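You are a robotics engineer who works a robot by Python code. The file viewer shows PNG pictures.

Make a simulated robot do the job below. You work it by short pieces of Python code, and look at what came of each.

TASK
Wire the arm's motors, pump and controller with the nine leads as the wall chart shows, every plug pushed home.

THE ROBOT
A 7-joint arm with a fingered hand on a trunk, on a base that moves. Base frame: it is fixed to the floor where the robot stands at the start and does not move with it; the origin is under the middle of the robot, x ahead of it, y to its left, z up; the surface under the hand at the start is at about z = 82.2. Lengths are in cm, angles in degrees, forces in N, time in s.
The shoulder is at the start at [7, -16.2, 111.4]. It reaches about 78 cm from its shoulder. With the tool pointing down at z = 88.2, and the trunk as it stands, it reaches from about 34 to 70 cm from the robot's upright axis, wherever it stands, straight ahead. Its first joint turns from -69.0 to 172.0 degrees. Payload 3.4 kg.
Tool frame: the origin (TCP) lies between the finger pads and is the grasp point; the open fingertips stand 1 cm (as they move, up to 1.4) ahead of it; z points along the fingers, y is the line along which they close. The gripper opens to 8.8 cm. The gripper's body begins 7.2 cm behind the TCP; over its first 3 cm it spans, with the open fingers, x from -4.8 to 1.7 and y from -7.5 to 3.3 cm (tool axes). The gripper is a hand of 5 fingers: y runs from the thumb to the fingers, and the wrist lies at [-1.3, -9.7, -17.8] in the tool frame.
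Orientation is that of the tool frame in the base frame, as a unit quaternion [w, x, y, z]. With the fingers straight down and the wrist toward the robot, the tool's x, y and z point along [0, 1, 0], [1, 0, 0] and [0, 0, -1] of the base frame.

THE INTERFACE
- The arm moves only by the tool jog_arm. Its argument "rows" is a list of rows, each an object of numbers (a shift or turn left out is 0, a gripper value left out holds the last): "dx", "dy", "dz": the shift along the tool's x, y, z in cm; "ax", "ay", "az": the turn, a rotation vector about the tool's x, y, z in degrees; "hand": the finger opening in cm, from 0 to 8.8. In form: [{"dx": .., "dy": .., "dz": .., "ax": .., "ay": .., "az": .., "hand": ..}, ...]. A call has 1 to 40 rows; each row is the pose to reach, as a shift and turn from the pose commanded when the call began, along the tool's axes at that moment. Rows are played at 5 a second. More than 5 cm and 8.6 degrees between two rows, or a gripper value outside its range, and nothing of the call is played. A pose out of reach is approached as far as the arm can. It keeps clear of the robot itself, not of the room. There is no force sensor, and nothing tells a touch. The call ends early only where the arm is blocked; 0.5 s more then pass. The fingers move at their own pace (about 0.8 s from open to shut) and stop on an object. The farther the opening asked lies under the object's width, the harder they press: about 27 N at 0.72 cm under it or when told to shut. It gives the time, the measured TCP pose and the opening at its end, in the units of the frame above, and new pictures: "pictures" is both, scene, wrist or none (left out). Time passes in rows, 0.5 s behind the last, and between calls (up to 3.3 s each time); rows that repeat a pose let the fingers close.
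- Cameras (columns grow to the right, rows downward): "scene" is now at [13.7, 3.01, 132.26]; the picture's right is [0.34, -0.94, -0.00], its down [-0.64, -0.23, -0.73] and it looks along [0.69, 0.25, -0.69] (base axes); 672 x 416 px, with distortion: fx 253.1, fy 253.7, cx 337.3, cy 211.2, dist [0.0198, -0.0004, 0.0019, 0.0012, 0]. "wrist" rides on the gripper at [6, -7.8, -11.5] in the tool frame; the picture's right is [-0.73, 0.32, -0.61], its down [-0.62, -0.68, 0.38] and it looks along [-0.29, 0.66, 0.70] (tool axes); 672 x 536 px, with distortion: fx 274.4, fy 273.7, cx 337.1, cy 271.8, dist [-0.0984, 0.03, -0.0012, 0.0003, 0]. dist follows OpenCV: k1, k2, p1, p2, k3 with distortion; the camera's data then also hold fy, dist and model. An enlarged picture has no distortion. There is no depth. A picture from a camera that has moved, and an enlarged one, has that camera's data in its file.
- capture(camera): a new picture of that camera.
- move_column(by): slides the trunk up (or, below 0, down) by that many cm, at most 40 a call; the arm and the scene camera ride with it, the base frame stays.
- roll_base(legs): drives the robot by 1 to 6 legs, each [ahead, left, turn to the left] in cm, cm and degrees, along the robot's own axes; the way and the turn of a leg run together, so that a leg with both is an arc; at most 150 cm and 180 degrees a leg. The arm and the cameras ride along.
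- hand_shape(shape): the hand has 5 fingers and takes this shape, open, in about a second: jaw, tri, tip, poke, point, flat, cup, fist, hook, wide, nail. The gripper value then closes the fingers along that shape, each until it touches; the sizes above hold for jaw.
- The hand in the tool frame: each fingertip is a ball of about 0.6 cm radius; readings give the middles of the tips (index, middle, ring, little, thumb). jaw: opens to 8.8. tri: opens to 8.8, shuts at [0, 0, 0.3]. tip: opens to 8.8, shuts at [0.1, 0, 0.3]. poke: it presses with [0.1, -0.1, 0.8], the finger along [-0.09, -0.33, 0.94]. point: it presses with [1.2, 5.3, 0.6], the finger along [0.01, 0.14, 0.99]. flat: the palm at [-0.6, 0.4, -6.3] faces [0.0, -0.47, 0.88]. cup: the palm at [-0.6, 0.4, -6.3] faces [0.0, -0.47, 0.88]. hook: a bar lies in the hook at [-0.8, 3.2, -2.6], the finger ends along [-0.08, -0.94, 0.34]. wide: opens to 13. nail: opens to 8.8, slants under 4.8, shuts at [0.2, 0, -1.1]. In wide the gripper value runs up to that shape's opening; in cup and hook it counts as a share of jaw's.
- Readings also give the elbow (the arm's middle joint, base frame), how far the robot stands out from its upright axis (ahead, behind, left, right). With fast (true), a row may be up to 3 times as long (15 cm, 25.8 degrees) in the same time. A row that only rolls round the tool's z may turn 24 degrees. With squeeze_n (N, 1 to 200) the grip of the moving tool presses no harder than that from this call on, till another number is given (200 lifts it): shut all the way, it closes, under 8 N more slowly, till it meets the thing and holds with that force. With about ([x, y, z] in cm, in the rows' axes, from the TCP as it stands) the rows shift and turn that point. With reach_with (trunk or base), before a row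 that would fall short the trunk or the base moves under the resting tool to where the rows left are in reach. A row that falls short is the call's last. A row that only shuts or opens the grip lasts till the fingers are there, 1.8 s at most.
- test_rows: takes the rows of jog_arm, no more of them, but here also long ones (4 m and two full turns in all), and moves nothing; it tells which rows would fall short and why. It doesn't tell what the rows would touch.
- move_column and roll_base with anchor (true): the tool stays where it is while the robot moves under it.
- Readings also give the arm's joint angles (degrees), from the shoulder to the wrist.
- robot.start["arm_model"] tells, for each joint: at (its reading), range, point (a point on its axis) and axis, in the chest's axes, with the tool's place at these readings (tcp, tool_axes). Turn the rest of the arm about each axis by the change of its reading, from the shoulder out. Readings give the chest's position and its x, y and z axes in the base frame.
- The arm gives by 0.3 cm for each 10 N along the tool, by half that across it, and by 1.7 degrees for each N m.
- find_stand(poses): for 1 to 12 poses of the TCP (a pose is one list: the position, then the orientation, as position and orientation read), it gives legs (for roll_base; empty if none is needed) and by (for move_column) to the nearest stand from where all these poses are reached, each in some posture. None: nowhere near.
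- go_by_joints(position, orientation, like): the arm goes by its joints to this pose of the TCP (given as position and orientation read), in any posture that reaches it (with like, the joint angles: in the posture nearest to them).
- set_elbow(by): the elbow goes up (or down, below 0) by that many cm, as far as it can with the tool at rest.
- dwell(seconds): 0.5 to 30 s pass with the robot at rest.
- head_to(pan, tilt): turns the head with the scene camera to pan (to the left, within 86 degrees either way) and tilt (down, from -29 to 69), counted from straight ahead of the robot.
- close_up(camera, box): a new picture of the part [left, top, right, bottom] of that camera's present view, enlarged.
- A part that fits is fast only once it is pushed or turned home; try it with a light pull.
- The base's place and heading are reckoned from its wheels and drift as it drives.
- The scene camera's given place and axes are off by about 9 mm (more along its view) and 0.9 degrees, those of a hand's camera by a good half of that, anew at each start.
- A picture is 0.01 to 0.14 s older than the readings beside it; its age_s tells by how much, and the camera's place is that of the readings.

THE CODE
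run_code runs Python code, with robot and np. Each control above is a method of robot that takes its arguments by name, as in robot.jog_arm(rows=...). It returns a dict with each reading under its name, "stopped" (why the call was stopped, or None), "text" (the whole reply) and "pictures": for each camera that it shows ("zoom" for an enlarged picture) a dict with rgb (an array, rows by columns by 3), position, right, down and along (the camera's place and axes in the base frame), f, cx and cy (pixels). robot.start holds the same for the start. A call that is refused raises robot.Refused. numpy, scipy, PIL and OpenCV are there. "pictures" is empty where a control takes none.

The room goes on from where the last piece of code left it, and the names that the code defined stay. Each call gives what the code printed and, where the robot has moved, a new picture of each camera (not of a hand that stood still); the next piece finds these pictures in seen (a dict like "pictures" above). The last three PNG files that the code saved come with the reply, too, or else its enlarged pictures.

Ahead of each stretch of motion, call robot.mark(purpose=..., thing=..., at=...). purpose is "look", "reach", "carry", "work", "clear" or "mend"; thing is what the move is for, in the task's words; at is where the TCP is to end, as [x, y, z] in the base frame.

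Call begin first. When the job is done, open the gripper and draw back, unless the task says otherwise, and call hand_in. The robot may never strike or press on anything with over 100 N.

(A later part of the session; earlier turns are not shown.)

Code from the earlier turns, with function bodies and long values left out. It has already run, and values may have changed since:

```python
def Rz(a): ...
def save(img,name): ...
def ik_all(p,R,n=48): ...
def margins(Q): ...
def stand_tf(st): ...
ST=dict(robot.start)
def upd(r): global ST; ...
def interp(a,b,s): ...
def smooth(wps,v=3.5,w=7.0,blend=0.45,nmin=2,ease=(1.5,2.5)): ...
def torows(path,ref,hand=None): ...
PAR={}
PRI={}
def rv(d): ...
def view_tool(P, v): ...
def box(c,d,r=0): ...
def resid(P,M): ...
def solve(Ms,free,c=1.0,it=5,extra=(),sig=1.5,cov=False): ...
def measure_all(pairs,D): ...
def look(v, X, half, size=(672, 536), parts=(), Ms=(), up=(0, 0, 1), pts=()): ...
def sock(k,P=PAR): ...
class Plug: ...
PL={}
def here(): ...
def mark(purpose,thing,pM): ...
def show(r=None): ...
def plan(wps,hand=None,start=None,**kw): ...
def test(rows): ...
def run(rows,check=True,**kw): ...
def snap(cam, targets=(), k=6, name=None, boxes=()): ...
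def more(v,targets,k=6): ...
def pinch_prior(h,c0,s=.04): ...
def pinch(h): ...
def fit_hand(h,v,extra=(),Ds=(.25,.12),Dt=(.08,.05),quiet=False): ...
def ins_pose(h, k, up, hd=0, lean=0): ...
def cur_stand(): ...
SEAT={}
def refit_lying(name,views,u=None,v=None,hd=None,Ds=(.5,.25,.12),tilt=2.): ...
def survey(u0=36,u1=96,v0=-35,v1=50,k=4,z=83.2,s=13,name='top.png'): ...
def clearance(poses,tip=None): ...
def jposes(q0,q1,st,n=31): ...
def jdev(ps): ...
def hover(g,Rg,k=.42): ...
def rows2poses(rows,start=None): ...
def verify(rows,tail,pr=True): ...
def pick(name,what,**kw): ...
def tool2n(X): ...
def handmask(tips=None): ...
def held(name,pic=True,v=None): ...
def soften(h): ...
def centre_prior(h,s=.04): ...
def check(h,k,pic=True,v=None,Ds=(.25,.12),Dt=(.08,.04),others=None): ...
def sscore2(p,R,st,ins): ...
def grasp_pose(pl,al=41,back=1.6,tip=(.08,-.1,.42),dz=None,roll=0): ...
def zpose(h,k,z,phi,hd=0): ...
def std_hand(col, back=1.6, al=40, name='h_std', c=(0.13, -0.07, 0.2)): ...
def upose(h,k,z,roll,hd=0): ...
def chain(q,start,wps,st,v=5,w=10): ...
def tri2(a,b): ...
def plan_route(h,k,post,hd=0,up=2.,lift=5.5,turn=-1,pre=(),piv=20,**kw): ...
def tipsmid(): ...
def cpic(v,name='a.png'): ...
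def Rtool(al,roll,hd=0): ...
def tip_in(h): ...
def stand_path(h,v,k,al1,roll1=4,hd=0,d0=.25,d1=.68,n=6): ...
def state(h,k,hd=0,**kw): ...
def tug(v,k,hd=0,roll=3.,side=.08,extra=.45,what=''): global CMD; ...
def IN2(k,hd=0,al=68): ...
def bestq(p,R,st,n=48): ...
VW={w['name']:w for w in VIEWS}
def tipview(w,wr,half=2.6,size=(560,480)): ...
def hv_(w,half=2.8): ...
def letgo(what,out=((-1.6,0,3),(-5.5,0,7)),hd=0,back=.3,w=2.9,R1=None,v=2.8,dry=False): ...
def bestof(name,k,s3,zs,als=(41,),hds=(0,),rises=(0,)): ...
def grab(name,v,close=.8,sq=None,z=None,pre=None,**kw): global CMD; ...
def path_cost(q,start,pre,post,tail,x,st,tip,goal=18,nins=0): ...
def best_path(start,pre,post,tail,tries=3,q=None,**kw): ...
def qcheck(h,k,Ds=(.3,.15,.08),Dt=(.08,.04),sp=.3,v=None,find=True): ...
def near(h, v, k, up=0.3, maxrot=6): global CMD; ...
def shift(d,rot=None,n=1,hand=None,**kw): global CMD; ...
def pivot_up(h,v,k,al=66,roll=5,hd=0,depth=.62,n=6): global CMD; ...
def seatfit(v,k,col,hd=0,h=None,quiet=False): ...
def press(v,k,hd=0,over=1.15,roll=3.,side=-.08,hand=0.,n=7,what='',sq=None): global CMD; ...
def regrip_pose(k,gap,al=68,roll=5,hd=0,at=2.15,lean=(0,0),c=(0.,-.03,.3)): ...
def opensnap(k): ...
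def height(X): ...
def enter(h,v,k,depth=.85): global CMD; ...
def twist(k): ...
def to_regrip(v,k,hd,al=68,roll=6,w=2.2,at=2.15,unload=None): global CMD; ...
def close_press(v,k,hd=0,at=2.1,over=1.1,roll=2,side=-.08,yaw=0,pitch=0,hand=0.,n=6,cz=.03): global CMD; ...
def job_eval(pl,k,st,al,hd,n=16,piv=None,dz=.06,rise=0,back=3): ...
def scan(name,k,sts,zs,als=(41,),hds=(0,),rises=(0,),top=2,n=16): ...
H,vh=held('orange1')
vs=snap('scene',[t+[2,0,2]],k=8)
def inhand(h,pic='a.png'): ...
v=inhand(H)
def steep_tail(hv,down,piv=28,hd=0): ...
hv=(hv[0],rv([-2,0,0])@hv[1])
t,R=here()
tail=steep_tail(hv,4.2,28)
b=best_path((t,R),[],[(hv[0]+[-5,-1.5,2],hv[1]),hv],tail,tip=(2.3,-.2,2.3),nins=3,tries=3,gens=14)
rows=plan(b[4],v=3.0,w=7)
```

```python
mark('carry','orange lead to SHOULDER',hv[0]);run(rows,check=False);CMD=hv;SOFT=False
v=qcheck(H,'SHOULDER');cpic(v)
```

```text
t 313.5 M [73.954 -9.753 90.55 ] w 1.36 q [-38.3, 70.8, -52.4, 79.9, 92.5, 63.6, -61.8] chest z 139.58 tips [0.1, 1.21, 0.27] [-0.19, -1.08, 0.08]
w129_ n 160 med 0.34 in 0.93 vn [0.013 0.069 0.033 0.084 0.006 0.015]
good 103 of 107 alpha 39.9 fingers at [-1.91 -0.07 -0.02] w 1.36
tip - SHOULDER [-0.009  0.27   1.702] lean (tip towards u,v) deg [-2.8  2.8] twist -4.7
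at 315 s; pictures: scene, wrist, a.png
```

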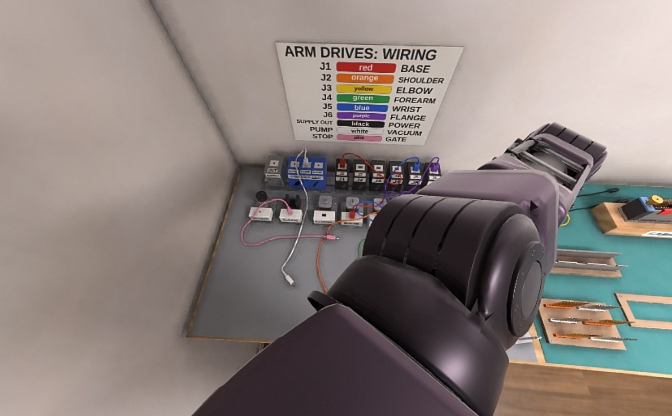

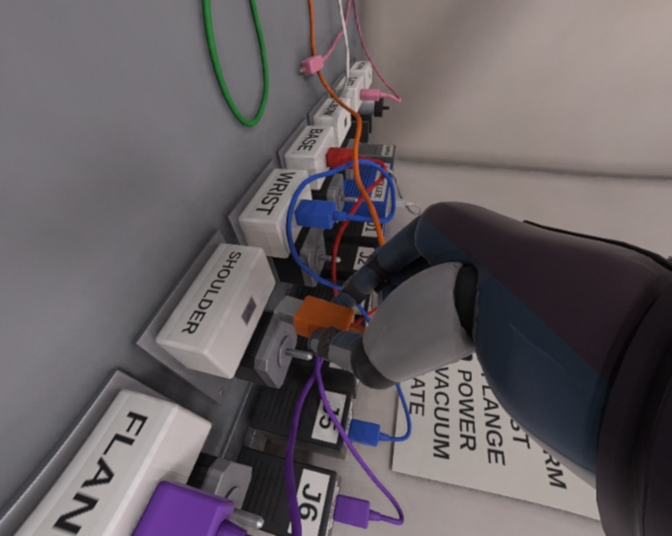

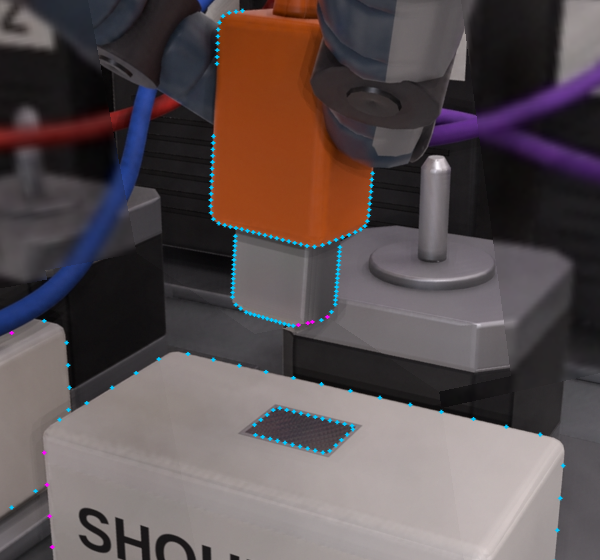

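```python
near(H,v,'SHOULDER',up=.35,maxrot=7);v=qcheck(H,'SHOULDER');cpic(v,'b.png')
if v['good']>60 and np.hypot(*v['tip'][:2])<.3 and v['tip'][2]>.1:
    enter(H,v,'SHOULDER',.85);v=state(H,'SHOULDER')
```

```text
t 316.0 M [74.051 -9.677 89.11 ] w 1.32 q [-35.6, 67.3, -53.4, 73.9, 86.9, 62.3, -63.8] chest z 139.59 tips [0.24, 1.09, 0.26] [-0.89, -0.94, -0.02]
w130_ n 152 med 0.39 in 0.95 vn [-0.129  0.013  0.05   0.021  0.046 -0.051]
good 23 of 25 alpha 53.7 fingers at [-2.02 -0.02 -0.2 ] w 1.32
tip - SHOULDER [0.723 0.449 0.481] lean (tip towards u,v) deg [13.6  6. ] twist 9.9
at 316 s; pictures: scene, wrist, b.png
```

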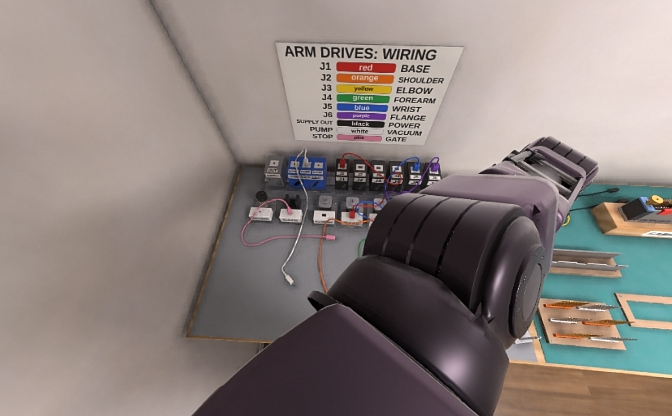

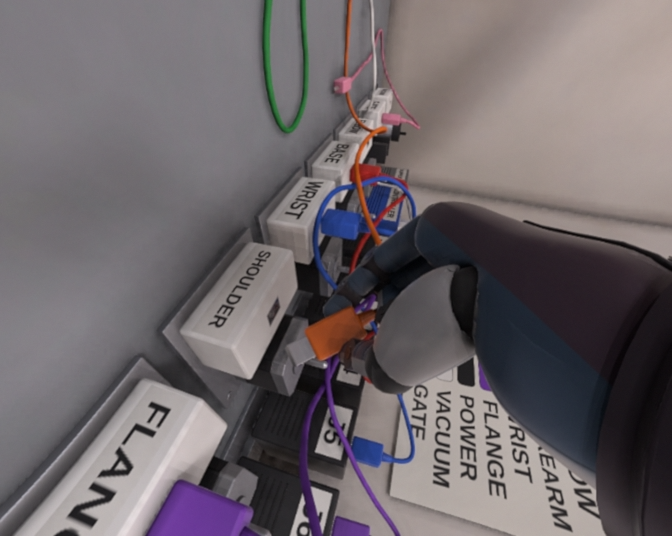

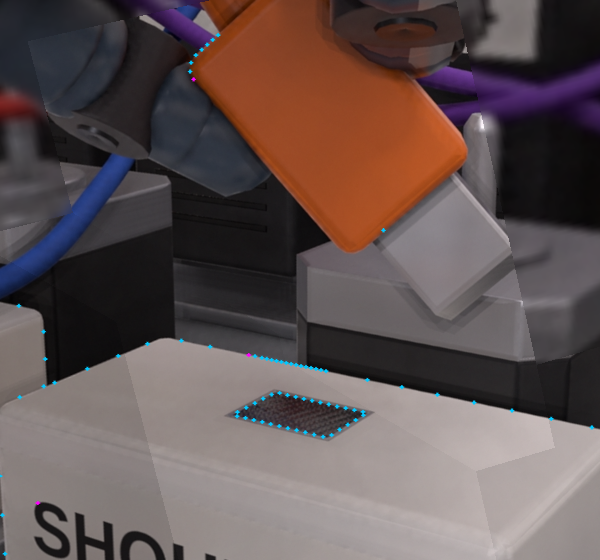

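```python
mark('mend','orange plug rolled in the pinch',CMD[0]);run([{'dx':0.}],check=False,squeeze_n=9)
t,R=here();v=snap('wrist',[t+R@np.array([.3,0,.8])],k=4);show();save(look(v,t+R@np.array([.3,0,.8]),4.5,(640,560)),'a.png')
```

```text
t 317.2 M [73.823 -9.702 89.12 ] w 1.44 q [-35.7, 67.4, -53.4, 74.1, 87.0, 62.4, -63.9] chest z 139.59 tips [-0.05, 1.3, 0.27] [0.61, -1.2, 0.17]
t 317.2 M [73.823 -9.702 89.12 ] w 1.44 q [-35.7, 67.4, -53.4, 74.1, 87.0, 62.4, -63.9] chest z 139.59 tips [-0.05, 1.3, 0.27] [0.61, -1.2, 0.17]
at 318 s; pictures: scene, wrist, a.png
```

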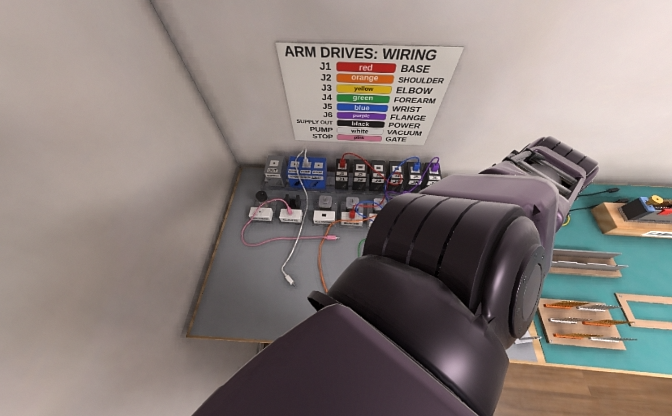

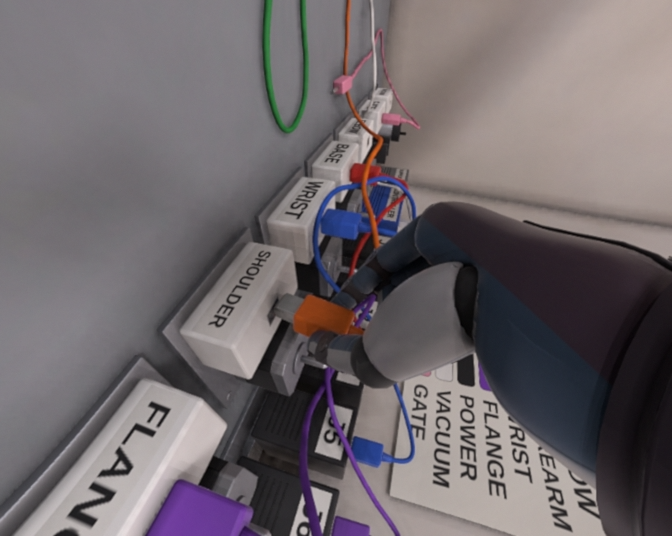

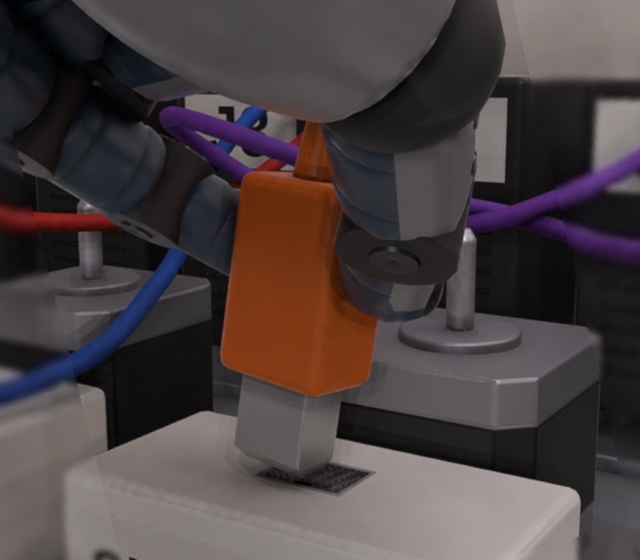

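```python
H=std_hand('orange',1.95,38,'h_orange1',c=(.1,-.02,.2));H.R0=rv([0,0,5])@H.R0
v=qcheck(H,'SHOULDER',Ds=(.45,.3,.15,.08));cpic(v);show()
```

```text
w132_ n 143 med 0.41 in 0.92 vn [-0.021  0.014  0.046  0.045  0.04  -0.027]
good 91 of 96 alpha 34.9 fingers at [-1.7  -0.08  0.11] w 1.44
tip - SHOULDER [-0.336  0.361  0.233] lean (tip towards u,v) deg [-5.   6.1] twist -4.1
t 317.2 M [73.823 -9.702 89.12 ] w 1.44 q [-35.7, 67.4, -53.4, 74.1, 87.0, 62.4, -63.9] chest z 139.59 tips [-0.05, 1.3, 0.27] [0.61, -1.2, 0.17]
at 318 s; pictures: a.png
```

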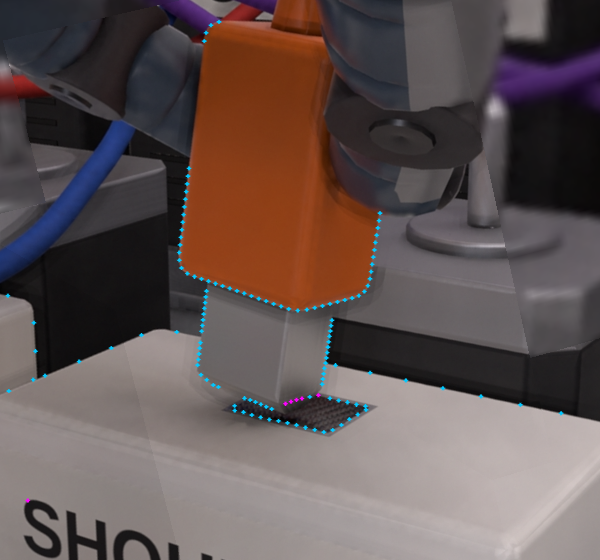

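```python
def near(h,v,k,up=.3,maxrot=6,**kw):
    global CMD
    s=view_tool(PAR,v);p,Rp=h.local();a=s[1]@Rp[:,0];w=np.cross(a,[0,0,-1]);r=np.degrees(w)
    if not h.round: y=s[1]@Rp[:,1];r[2]=-np.degrees(np.arctan2(y[0],-y[1]))
    R=rv(r*min(1,maxrot/max(np.linalg.norm(r),1e-6)))@s[1];tg=(sock(k)+[0,0,up]-R@tip_in(h),R)
    mark('carry','%s lead to %s'%(h.col,k),tg[0]);run(plan([tg],start=s,v=1.2),check=False,**kw);CMD=tg
near(H,v,'SHOULDER',up=.4,maxrot=8,squeeze_n=13);v=qcheck(H,'SHOULDER');cpic(v,'b.png')
if v['good']>60 and np.hypot(*v['tip'][:2])<.3 and v['tip'][2]>.1:
    enter(H,v,'SHOULDER',.85);v=state(H,'SHOULDER')
```

```text
t 318.9 M [73.833 -9.841 89.35 ] w 1.52 q [-36.2, 67.7, -53.0, 75.4, 87.9, 61.6, -72.9] chest z 139.58 tips [0.01, 1.22, 0.4] [-0.09, -1.16, 0.22]
w133_ n 148 med 0.42 in 0.89 vn [-0.001  0.048 -0.036 -0.015  0.013 -0.064]
good 97 of 105 alpha 36.8 fingers at [-1.7  -0.06  0.01] w 1.52
tip - SHOULDER [ 0.319 -0.652  0.709] lean (tip towards u,v) deg [  2.1 -12.6] twist 7.9
at 319 s; pictures: scene, wrist, b.png
```

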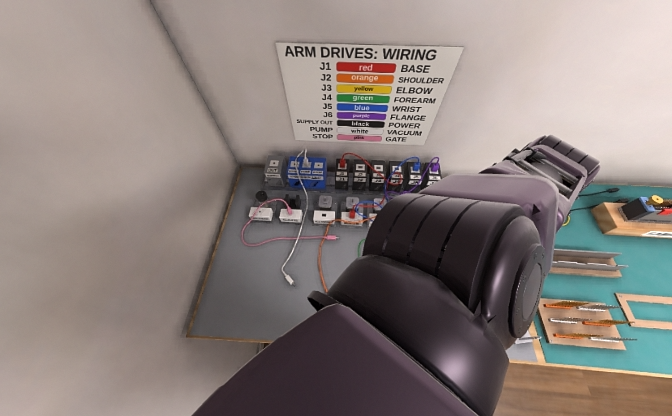

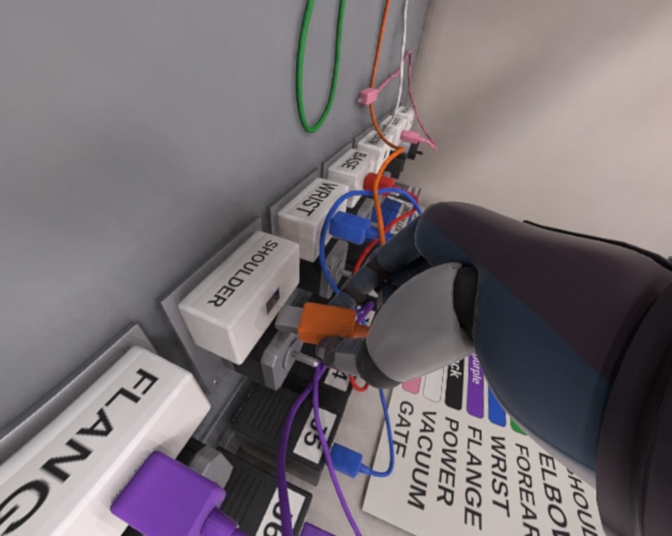

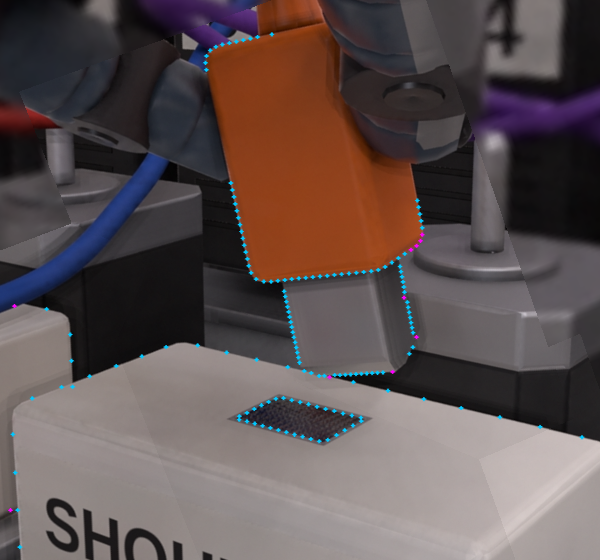

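```python
v=qcheck(H,'SHOULDER');near(H,v,'SHOULDER',up=.4,maxrot=16);v=qcheck(H,'SHOULDER');cpic(v,'b.png')
if v['good']>60 and np.hypot(*v['tip'][:2])<.3 and v['tip'][2]>.1:
    enter(H,v,'SHOULDER',.85);v=state(H,'SHOULDER')
```

```text
w134_ n 148 med 0.33 in 0.91 vn [-0.     0.045 -0.035 -0.022  0.009 -0.062]
good 99 of 106 alpha 36.8 fingers at [-1.71 -0.06  0.02] w 1.52
tip - SHOULDER [ 0.327 -0.645  0.704] lean (tip towards u,v) deg [  2.2 -12.6] twist 8.3
t 320.8 M [73.741 -9.698 89.07 ] w 1.53 q [-35.7, 62.5, -51.5, 69.9, 86.5, 68.2, -59.9] chest z 139.58 tips [0.01, 1.22, 0.4] [-0.3, -1.24, 0.2]
w135_ n 141 med 0.39 in 0.96 vn [-0.033 -0.045  0.138 -0.015  0.007 -0.023]
good 88 of 91 alpha 36.4 fingers at [-1.83 -0.   -0.07] w 1.53
tip - SHOULDER [-0.062  0.038  0.389] lean (tip towards u,v) deg [-1.   1.4] twist -1.1
t 322.2 M [73.865 -9.736 88.   ] w 1.49 q [-33.5, 59.9, -52.0, 65.6, 84.5, 67.4, -58.0] chest z 139.63 tips [0.01, 1.22, 0.4] [-0.2, -1.2, 0.06]
w136_ n 110 med 0.34 in 0.95 vn [-0.102  0.021 -0.014 -0.103 -0.012  0.005]
SHOULDER: gap 0.626 off [-0.013 -0.001] lean [-1.9  0.4] points 48
fingers at [-1.72 -0.02  0.01] defl [-0.    0.06  0.11] w 1.49 [0.01, 1.22, 0.4] [-0.2, -1.2, 0.06]
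at 322 s; pictures: scene, wrist, b.png, a.png
```

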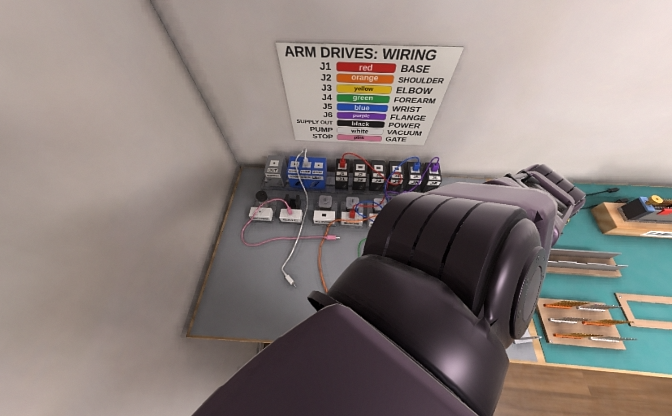

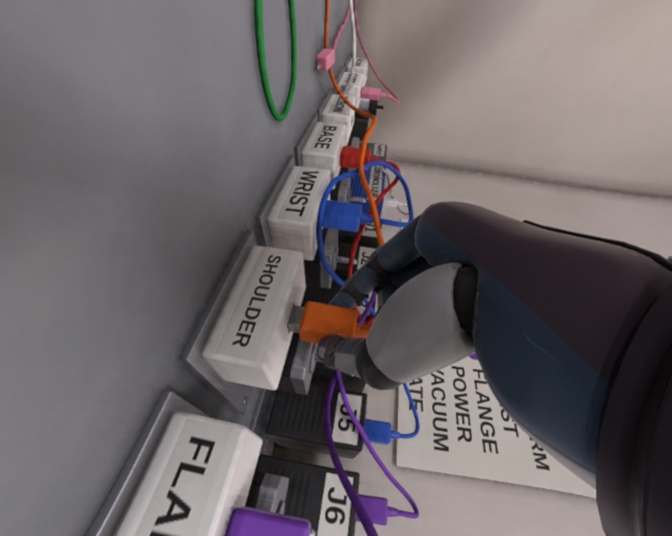

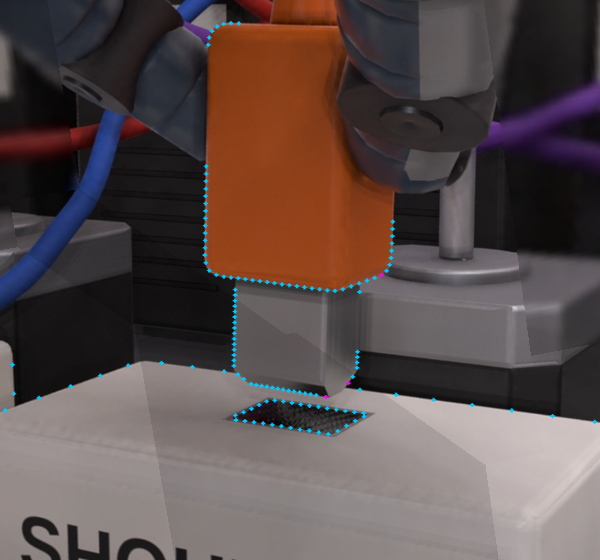

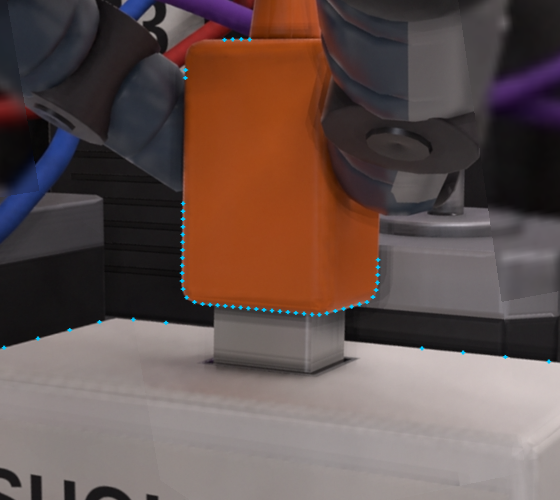

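```python
def to_regrip(v,k,hd,al=70,roll=6,w=2.2,at=2.15,deeper=0.):
    global CMD
    s=CMD;t,R=view_tool(PAR,v);gap=max(.47,v['gap']-deeper*.5) if deeper else v['gap'];tg=regrip_pose(k,gap,al,roll,hd,at,v['lean']*.5);u=max(0,(t-s[0])[2])
    p1=(s[0]+[0,0,u-(v['gap']-gap)],s[1]);mv=smooth([p1,tg],v=1.2,w=7.5)
    first=[(s[0]-[0,0,deeper*.6],s[1]),(s[0]-[0,0,deeper],s[1]),p1,p1] if deeper else [p1,p1] if u>.3 else [p1]
    rows=torows(first+mv,s,[None]*(len(first)-1)+[w]+[None]*len(mv));r=test(torows(mv+[(tg[0]-[0,0,1.9],tg[1])],s));assert 'every' in r,r
    mark('work','shift grip to the top of the %s plug in %s'%(SEAT[k].col,k),tg[0]);run(rows,squeeze_n=22);CMD=tg
to_regrip(v,'SHOULDER',0,w=2.8,deeper=.35)
```

```text
t 325.3 M [73.981 -9.698 88.55 ] w 2.93 q [-26.9, 75.5, -61.8, 67.6, 62.5, 50.1, -15.6] chest z 139.6 tips [0.06, 1.98, 0.29] [-0.04, -2.02, 0.31]
at 325 s; pictures: scene, wrist
```

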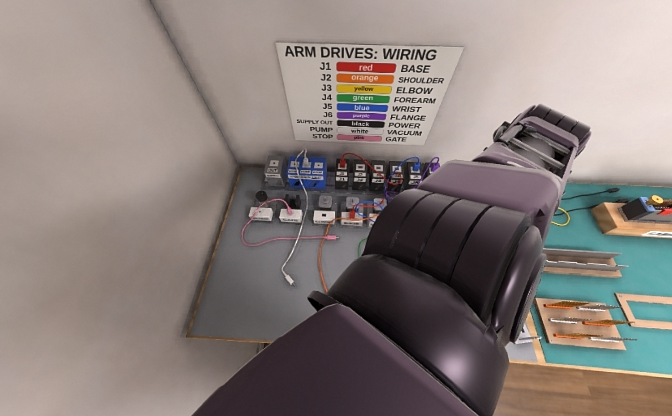

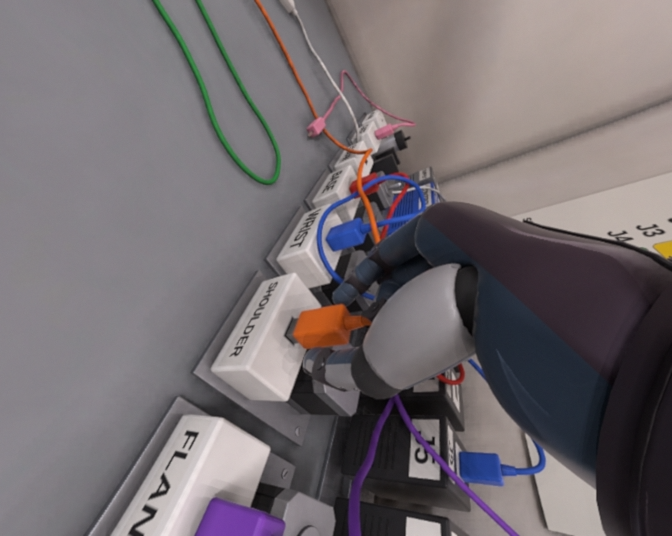

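```python
v=state(H,'SHOULDER',0,v=opensnap('SHOULDER'))
```

```text
w137_ n 128 med 0.22 in 0.99 vn [-0.004  0.019  0.01  -0.041 -0.016 -0.007]
SHOULDER: gap 0.579 off [0.079 0.072] lean [-3.5 -2.8] points 72
fingers at [-2.04  0.09  0.11] defl [0.11 0.08 0.01] w 2.93 [0.06, 1.98, 0.29] [-0.04, -2.02, 0.31]
at 325 s; pictures: a.png
```

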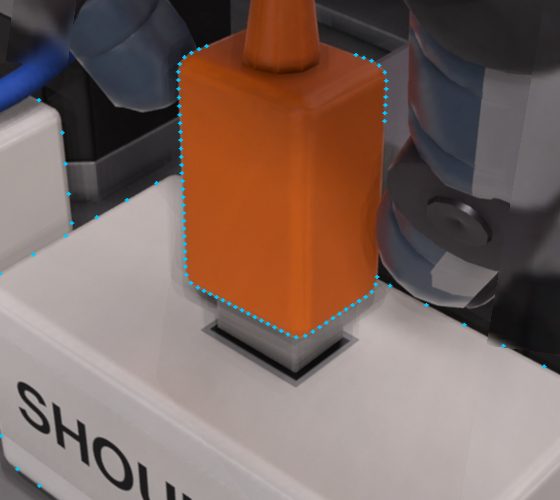

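```python
close_press(v,'SHOULDER',0,over=1.2,side=-.12,cz=.03);v=state(H,'SHOULDER')
```

```text
t 327.8 M [ 73.803 -10.01   87.59 ] w 1.04 q [-24.9, 71.3, -62.5, 60.3, 58.1, 53.5, -11.1] chest z 139.7 tips [-0.03, 1.35, 0.38] [-0.22, -0.94, 0.11]
w138_ n 118 med 0.25 in 0.99 vn [-0.027  0.056  0.039 -0.016 -0.003 -0.031]
SHOULDER: gap -0.050 off [0.045 0.044] lean [-0.1  0. ] points 50
fingers at [-1.85 -0.    0.07] defl [-0.12 -0.08  0.77] w 1.04 [-0.03, 1.35, 0.38] [-0.22, -0.94, 0.11]
at 328 s; pictures: scene, wrist, a.png
```

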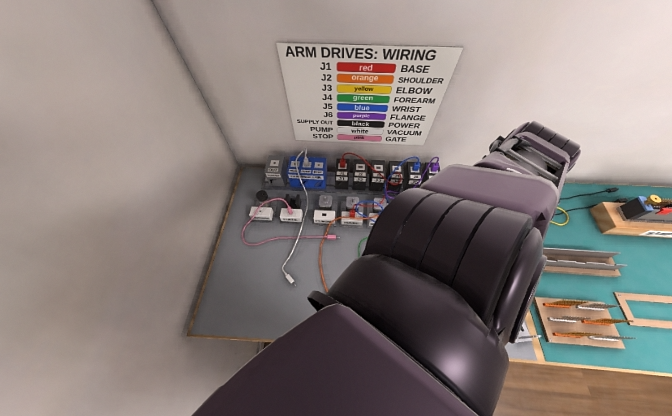

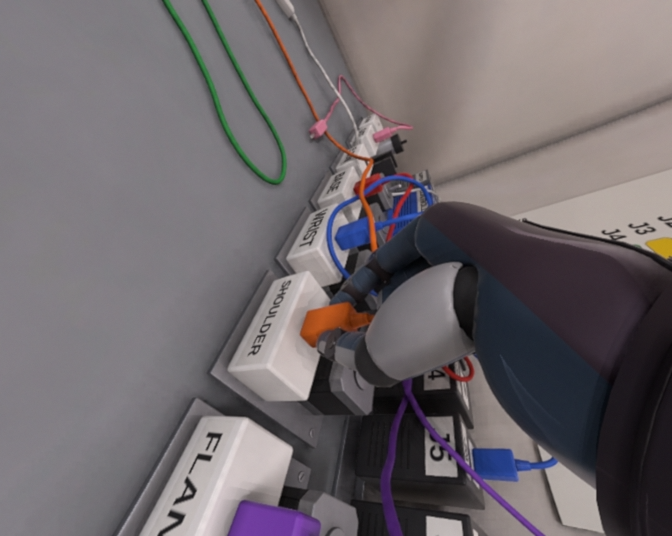

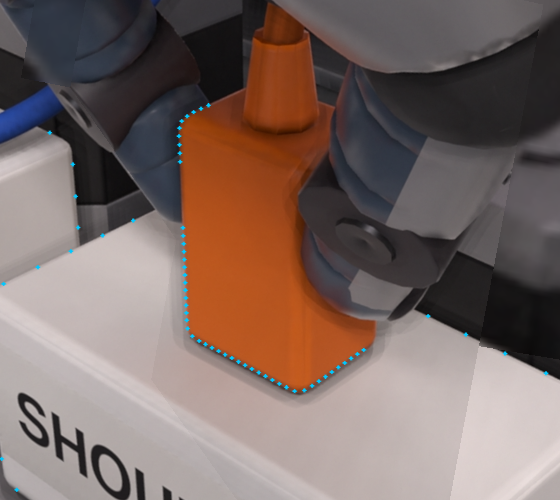

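```python
tug(v,'SHOULDER',0,roll=2,side=.12,extra=.38,what='orange');v=state(H,'SHOULDER');vw=v;more(vw,[[66,14,83],[70,14,86]],6)
vS=survey(44,84,-2,50,k=6,s=22,z=82.8);save(look(vw,np.array([66.5,15,83.5]),6,(640,480)),'b.png')
```

```text
t 328.7 M [73.88  -9.824 87.74 ] w 0.98 q [-26.6, 74.0, -61.6, 65.9, 61.2, 50.1, -15.1] chest z 139.6 tips [-0.03, 1.35, 0.38] [-0.13, -1.0, 0.17]
w139_ n 119 med 0.25 in 0.98 vn [-0.108  0.025  0.021  0.003  0.007 -0.009]
SHOULDER: gap -0.043 off [0.042 0.054] lean [-0.2 -0.5] points 51
fingers at [-2.01 -0.01  0.06] defl [-0.08 -0.13 -0.31] w 0.98 [-0.03, 1.35, 0.38] [-0.13, -1.0, 0.17]
s140_ n 877 med 0.12 in 0.92 vn [ 0.009  0.035 -0.019  0.024  0.005 -0.015]
at 329 s; pictures: scene, wrist, a.png, top.png, b.png
```

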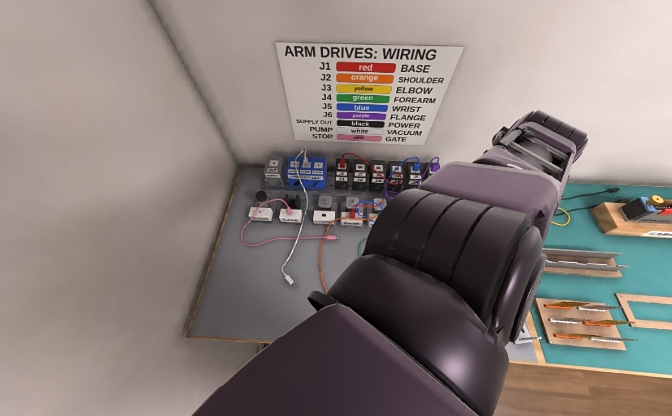

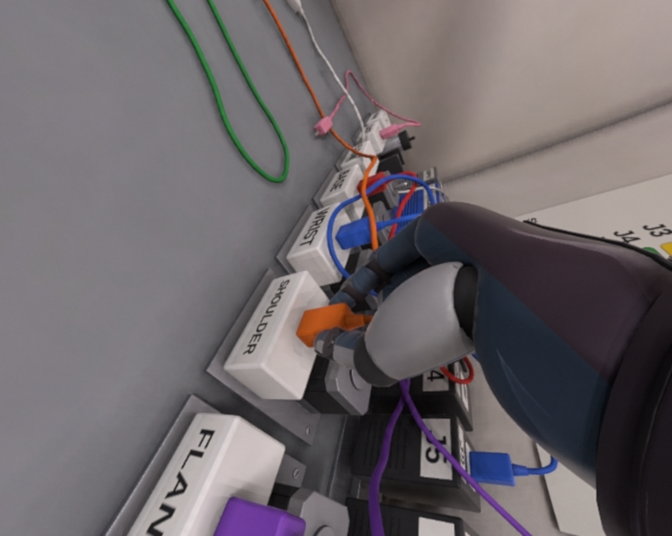

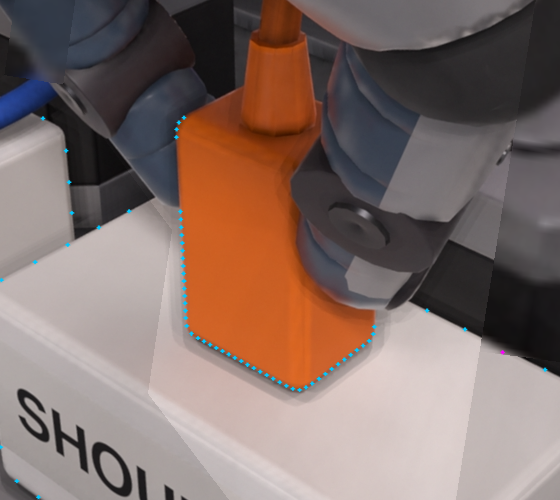

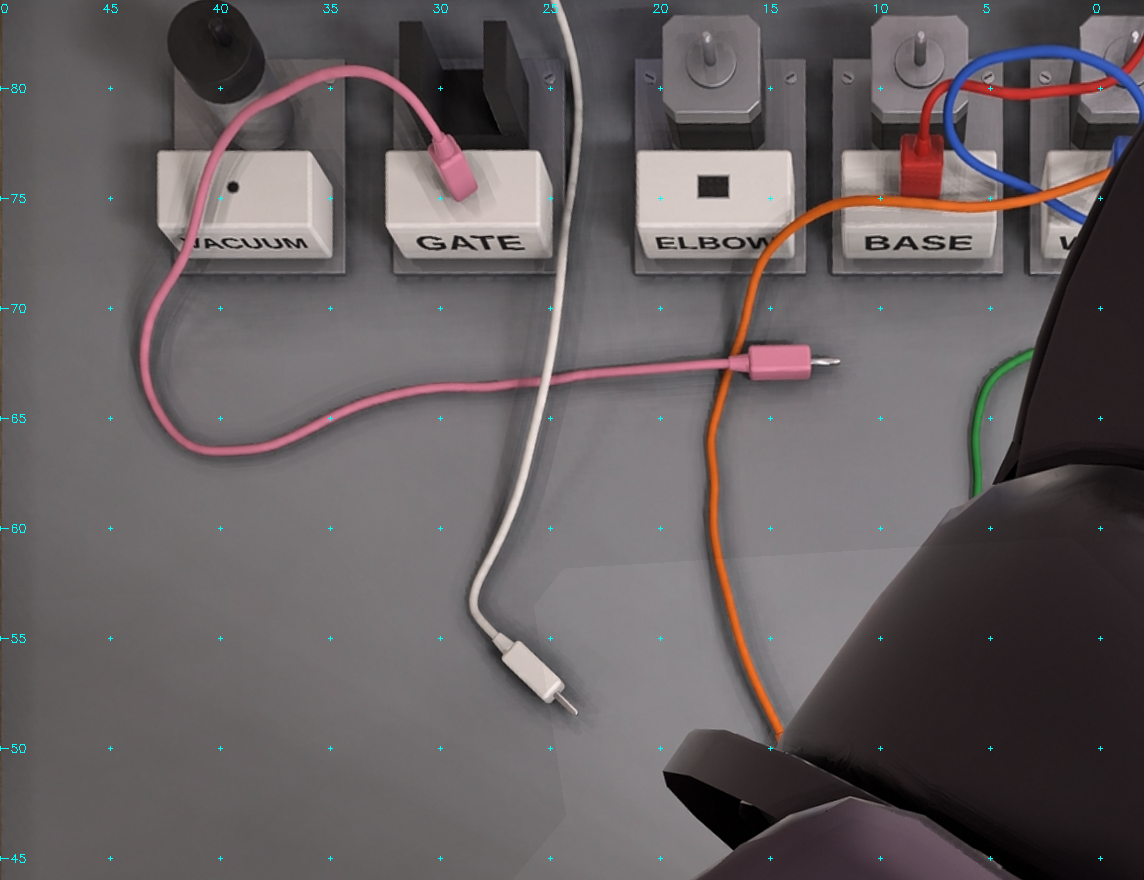

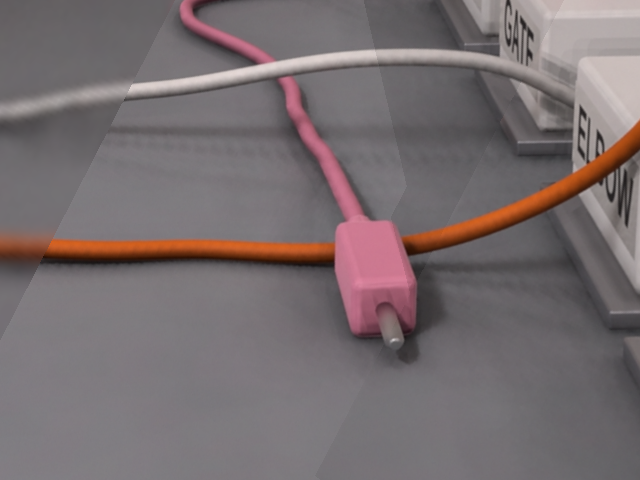

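```python
def refit_free(name,views,p,hd,pitch=0,Ds=(.5,.25,.12,.06)):
    old=PL[name];k=int(old.name.split('#')[1])+1 if '#' in old.name else 1
    n=Plug('%s#%d'%(name,k),old.col,p,Rz(np.radians(hd))@rv([0,pitch,0]),sig=[1,1,.4,12,12,15]);PL[name]=n
    def onmat(P): p,R=n.local(P);L,W,Hh=P[n.dn][:3];X=box([-L/2,0,0],[L,W,Hh],P['fil'][0])@R.T+p;return np.array([(X[:,2].min()-P['fil'][0]-P['ztab'][0])/.04])
    for D in Ds:
        Ms=measure_all([(w,n.body) for w in views],D);sd,_,_=solve(Ms,[n.pn],c=2,it=4,extra=[(onmat,[n.pn])],cov=True)
    r=np.concatenate([resid(PAR,M) for M in Ms]);p,R=n.local()
    print(name,'at',p,'heading %.1f'%n.heading(),'pitch %.1f roll %.1f'%(np.degrees(np.arcsin(R[2,0])),np.degrees(np.arcsin(R[2,1]))),'n',len(r),'med %.2f'%np.median(abs(r)),'in %.2f'%(abs(r)<1.5).mean(),sd[n.pn].round(2));return Ms
more(vS,[[67.5,14.5,83]],10);Ms=refit_free('pink2',[vS,vw],[67.4,13.2,82.85],-90,12);refit_lying('white1',[vS],52.5,24.8,-138)
P=PL['pink2'].local()[0];save(np.hstack([look(vS,P+[0,1,0],4,(500,420),Ms=Ms,parts=[PL['pink2'].tip]),look(vw,P+[0,1,0],3,(500,420),Ms=Ms,parts=[PL['pink2'].tip])]),'a.png')
```

```text
pink2 at [67.557 13.179 82.793] heading -86.8 pitch -4.8 roll -0.1 n 139 med 0.20 in 0.99 [0.01 0.01 0.02 0.54 0.9  0.33]
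white1 at [52.478 24.741 82.804] heading -133.7 pitch 0.1 roll 0.3 n 88 med 0.09 in 0.98
at 329 s; pictures: a.png
```

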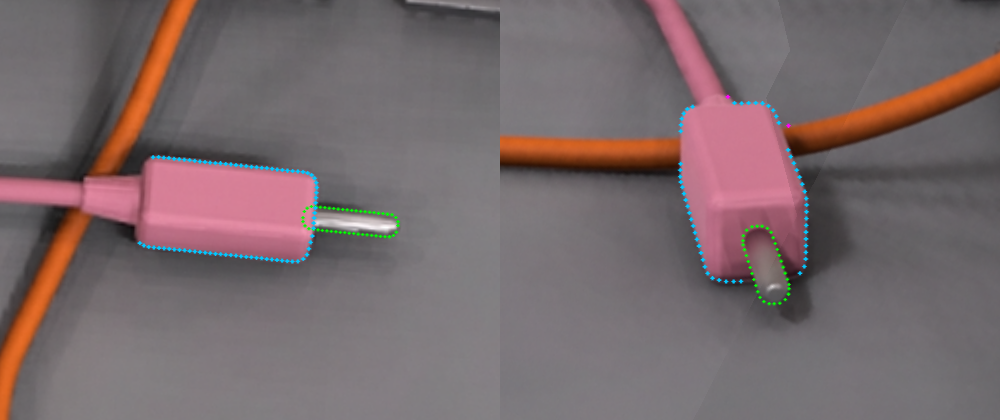

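```python
for s3 in (cur_stand()[:3],(24.4,12,62),(24.4,14,72),(24.4,19,72)):
    row=[]
    for al in (10,15,20,25):
        g,Rg=grasp_pose(PL['pink2'],al=al,back=1.4,dz=.06);r=[(bestq(g,Rg,tuple(s3)+(z,),32)[0],z) for z in (126,130,134,138)];row.append(max(r))
    print(np.round(s3),row)
o=scan('pink2','STOP',[cur_stand()[:3],(24.4,14,62),(24.4,18,70)],(128,132,136),(15,21),(-15,5,25),(0,6),top=4,n=20)
```

```text
[24.  6. 55.] [(20, 134), (16, 134), (11, 138), (10, 134)]
[24. 12. 62.] [(23, 138), (20, 138), (19, 138), (16, 134)]
[24. 14. 72.] [(30, 134), (26, 138), (23, 134), (21, 138)]
[24. 19. 72.] [(32, 134), (29, 134), (26, 134), (22, 138)]
pink2 STOP 14 [24.  6. 55.] 132 15 25 6 [  64.   49. -121.   67.  -53.   67.   57.] [ -2.  51. -21.  65.  20.  26. -48.]
pink2 STOP 14 [24.  6. 55.] 136 15 25 0 [  56.   43. -118.   54.  -51.   67.   51.] [ -3.  57. -26.  71.  35.  25. -58.]
pink2 STOP 11 [24.  6. 55.] 136 15 5 6 [  56.   43. -118.   54.  129.  -67. -129.] [  41.   54. -110.   64.  121.   58.  -96.]
pink2 STOP 11 [24.  6. 55.] 132 15 -15 6 [  64.   49. -121.   67.  127.  -67. -123.] [ 32.  56. -82.  79. -38. -63.  53.]
pink2 STOP 15 [24. 14. 62.] 136 15 5 6 [ 35.  62. -92.  67. -65.  66.  51.] [-20.  35.  12.  66.  21.  21. -60.]
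pink2 STOP 14 [24. 14. 62.] 132 15 25 6 [ 38.  69. -91.  78. -67.  67.  57.] [ 15.  73. -90.  62.  84.  63. -69.]
pink2 STOP 14 [24. 14. 62.] 132 21 5 0 [  62.   63. -127.   75.  127.  -62. -125.] [  60.   87. -129.   95.  119.   56.  -93.]
pink2 STOP 12 [24. 14. 62.] 136 15 25 0 [ 35.  62. -92.  67. -65.  66.  51.] [  33.   76. -113.   68.   91.   67.  -71.]
pink2 STOP 12 [24. 18. 70.] 136 21 5 6 [ 19.  69. -84.  68. -62.  63.  50.] [-13.  71. -66.  66. 107.  63. -75.]
pink2 STOP 10 [24. 18. 70.] 136 15 5 6 [ 15.  72. -81.  70. -58.  59.  43.] [-18.  66. -56.  62. 103.  64. -80.]
pink2 STOP 5 [24. 18. 70.] 136 21 5 0 [ -3.  65. -48.  68. -78.  73.  54.] [  32.   83. -123.   83.  119.   73.  -76.]
pink2 STOP 3 [24. 18. 70.] 132 21 5 6 [ 16.  76. -78.  79. -65.  64.  55.] [  34.   78. -128.   78.  122.   75.  -73.]
at 329 s; pictures: none, as the robot has not moved
```

```python
st=cur_stand()[:3]+(134.5,);AL=20
gp,Rgp=grasp_pose(PL['pink2'],al=AL,back=1.45,tip=(.08,-.06,.3),dz=.15);Rs,o=stand_tf(st);Q,E=ik_all(Rs.T@(gp-o),Rs.T@Rgp,96);m=margins(Q);m[Q[:,5]<0]=-9;i=m.argmax();qp=Q[i];print(gp,qp.round(),m[i])
ARCS=[(69.5,84,-5,10.5,90.5),(84,95,-19,14,96),(72,84,-21,-5,92),(69,77,27,44,91),(70,75,-10,16,89),(87,95,22.5,30,97)]
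Hn=std_hand('pink',1.45,25,'h_nom')
for HD in (-10,5,20,30):
    hvn=ins_pose(Hn,'STOP',1.6,HD,lean=2);Z=Rz(np.radians(HD));print('hd',HD)
    b=best_path((gp,Rgp),[(gp+[0,0,5],Rgp)],[(hvn[0]+Z@[-5,-1,3],hvn[1]),hvn],steep_tail(hvn,4.1,43,HD),q=qp,st=st,tip=(2.7,-.1,1.4),nins=3,tries=2,gens=12)
```

```text
[67.406 14.795 83.32 ] [  64.   39. -132.   55.  -41.   67.   52.] 13.83246775366581
hd -10
36.9 12 -0.2 [ 38.  67. -85.  90. -29. -51.  54.] [[67.0, 15.0, 88.0], [75.0, 18.0, 96.0], [83.0, 25.0, 100.0], [85.0, 20.0, 99.0], [90.0, 20.0, 96.0]]
34.2 13 -0.3 [  2.  55. -29.  90. -29. -40.  24.] [[67.0, 15.0, 88.0], [80.0, 16.0, 94.0], [83.0, 23.0, 92.0], [85.0, 20.0, 99.0], [90.0, 20.0, 96.0]]
hd 5
32.1 12 -0.2 [  38.   72.  -87.   87.  130.   37. -112.] [[67.0, 15.0, 88.0], [71.0, 13.0, 94.0], [77.0, 14.0, 91.0], [85.0, 19.0, 99.0], [90.0, 20.0, 96.0]]
31.8 12 -0.0 [ 20.  70. -63.  87. -50. -32.  60.] [[67.0, 15.0, 88.0], [69.0, 24.0, 95.0], [80.0, 22.0, 97.0], [85.0, 19.0, 99.0], [90.0, 20.0, 96.0]]
hd 20
29.5 12 -0.1 [  1.  66. -35.  80.  67.  13. -72.] [[67.0, 15.0, 88.0], [75.0, 15.0, 92.0], [84.0, 20.0, 93.0], [85.0, 18.0, 99.0], [90.0, 20.0, 96.0]]
30.3 12 -0.2 [ -5.  61. -20.  80.  32.   7. -44.] [[67.0, 15.0, 88.0], [78.0, 23.0, 93.0], [81.0, 22.0, 96.0], [85.0, 18.0, 99.0], [90.0, 20.0, 96.0]]
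hd 30
21.4 11 3.1 [ 25.  72. -71.  72.  52.  28. -49.] [[67.0, 15.0, 88.0], [68.0, 21.0, 88.0], [80.0, 20.0, 99.0], [86.0, 17.0, 99.0], [90.0, 20.0, 96.0]]
27.7 12 0.1 [ 32.  73. -80.  72.  58.  30. -52.] [[67.0, 15.0, 88.0], [73.0, 21.0, 98.0], [80.0, 23.0, 98.0], [86.0, 17.0, 99.0], [90.0, 20.0, 96.0]]
at 329 s; pictures: none, as the robot has not moved
```

```python
letgo('orange plug in SHOULDER',out=((-1.8,0,2.8),(-7,0,6.5)),w=2.7)
st=cur_stand();q=np.array(ST['joint angles']);hp=hover(gp,Rgp,.3)+[0,0,5];Rs,o=stand_tf(st);Q,E=ik_all(Rs.T@(hp-o),Rs.T@Rgp,144);m=margins(Q);m[Q[:,5]<0]=-9;i=m.argmax();like=Q[i]
ps=jposes(q,like,st);print(like.round(),m[i],clearance(ps)[::3].round(0),np.round(jdev(ps),1),[p.round(0).tolist() for p,R in ps[::3]])
```

```text
margin 21.0 [-41.  87. -63.  95.  82.  60. -39.] every row is in reach
t 331.4 M [67.    -9.825 94.34 ] w 2.67 q [-41.3, 87.4, -63.4, 94.2, 81.8, 60.2, -38.7] chest z 139.65 tips [-0.02, 1.9, 0.42] [-0.01, -2.19, 0.31]
[  72.   44. -137.   60.  -41.   70.   52.] 10.494467998909755 [10.  9.  8.  7.  6.  6.  5.  5.  5.  6.  4.] [18.  45.3  2.8] [[67.0, -10.0, 94.0], [64.0, -6.0, 93.0], [61.0, -2.0, 93.0], [58.0, 2.0, 92.0], [55.0, 5.0, 92.0], [52.0, 8.0, 92.0], [51.0, 9.0, 91.0], [52.0, 10.0, 90.0], [56.0, 11.0, 90.0], [62.0, 12.0, 90.0], [70.0, 14.0, 93.0]]
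at 331 s; pictures: scene, wrist
```

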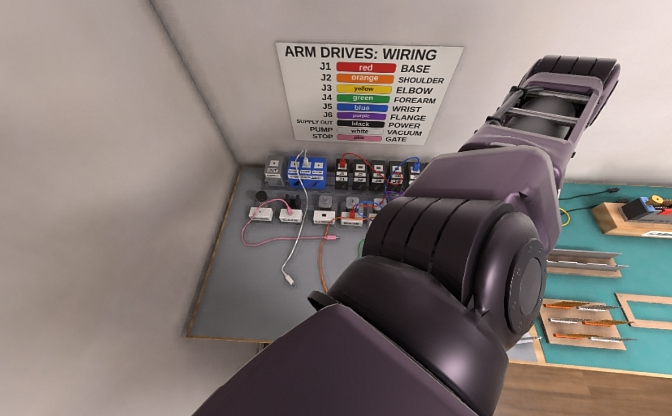

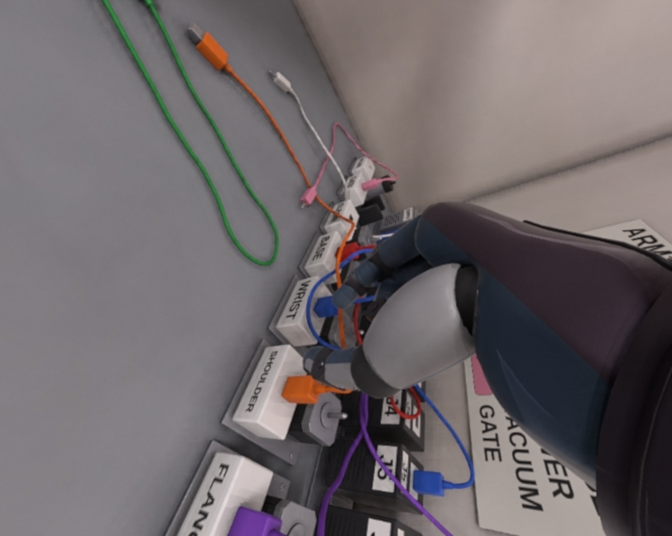

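```python
b=best_path(here(),[],[(hp,Rgp)],[(hp,Rgp)],tries=3,gens=10,goal=12)
rows=plan(b[4],hand=(2.1,.2,.8),v=3.4,w=7.5);print(len(rows),clearance(rows2poses(rows)).round(0));ok=verify(rows,[(hp,Rgp)],False)
```

```text
19.3 7 6.2 [  66.   47. -123.   60.  -52.   74.   56.] [[61.0, 7.0, 90.0], [64.0, 16.0, 93.0], [70.0, 14.0, 93.0]]
20.8 6 3.6 [  66.   47. -121.   60.  -53.   75.   57.] [[63.0, -1.0, 87.0], [66.0, 6.0, 94.0], [70.0, 14.0, 93.0]]
19.8 10 5.0 [  72.   43. -137.   60.  -41.   70.   52.] [[59.0, -2.0, 94.0], [55.0, 11.0, 89.0], [70.0, 14.0, 93.0]]
18 [9. 9. 8. 7. 7. 6. 6. 7. 7. 7. 8. 8. 8. 4. 4. 4. 4. 4.]
end [  67.   47. -124.   60.  -51.   74.   56.] margin 7.0 max step 13.0
every row is in reach
at 331 s; pictures: scene, wrist
```

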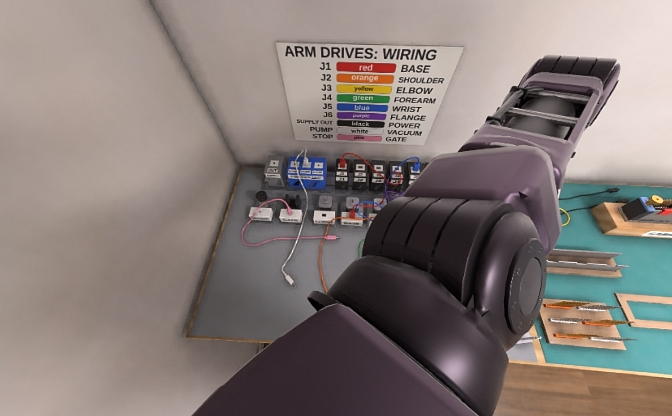

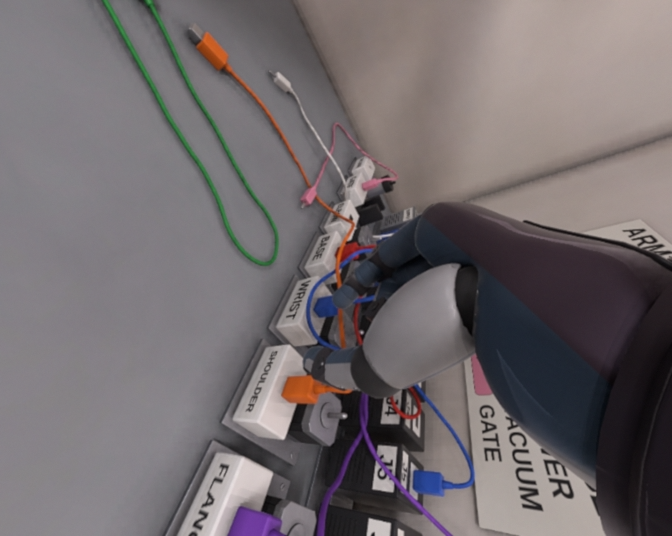

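```python
mark('reach','pink lead, near plug',hp-[0,0,5]);run(rows,check=False);upd(robot.move_column(by=-5));show()
```

```text
t 335.9 M [69.741 14.526 92.62 ] w 2.01 q [66.2, 46.5, -123.6, 60.2, -50.8, 73.7, 56.0] chest z 139.88 tips [-0.06, 1.6, 0.38] [-0.04, -1.68, 0.22]
t 337.2 M [69.604 14.421 87.73 ] w 2.01 q [67.1, 46.8, -124.6, 61.1, -50.4, 73.4, 56.3] chest z 134.74 tips [-0.06, 1.6, 0.38] [-0.04, -1.68, 0.22]
at 337 s; pictures: scene, wrist
```

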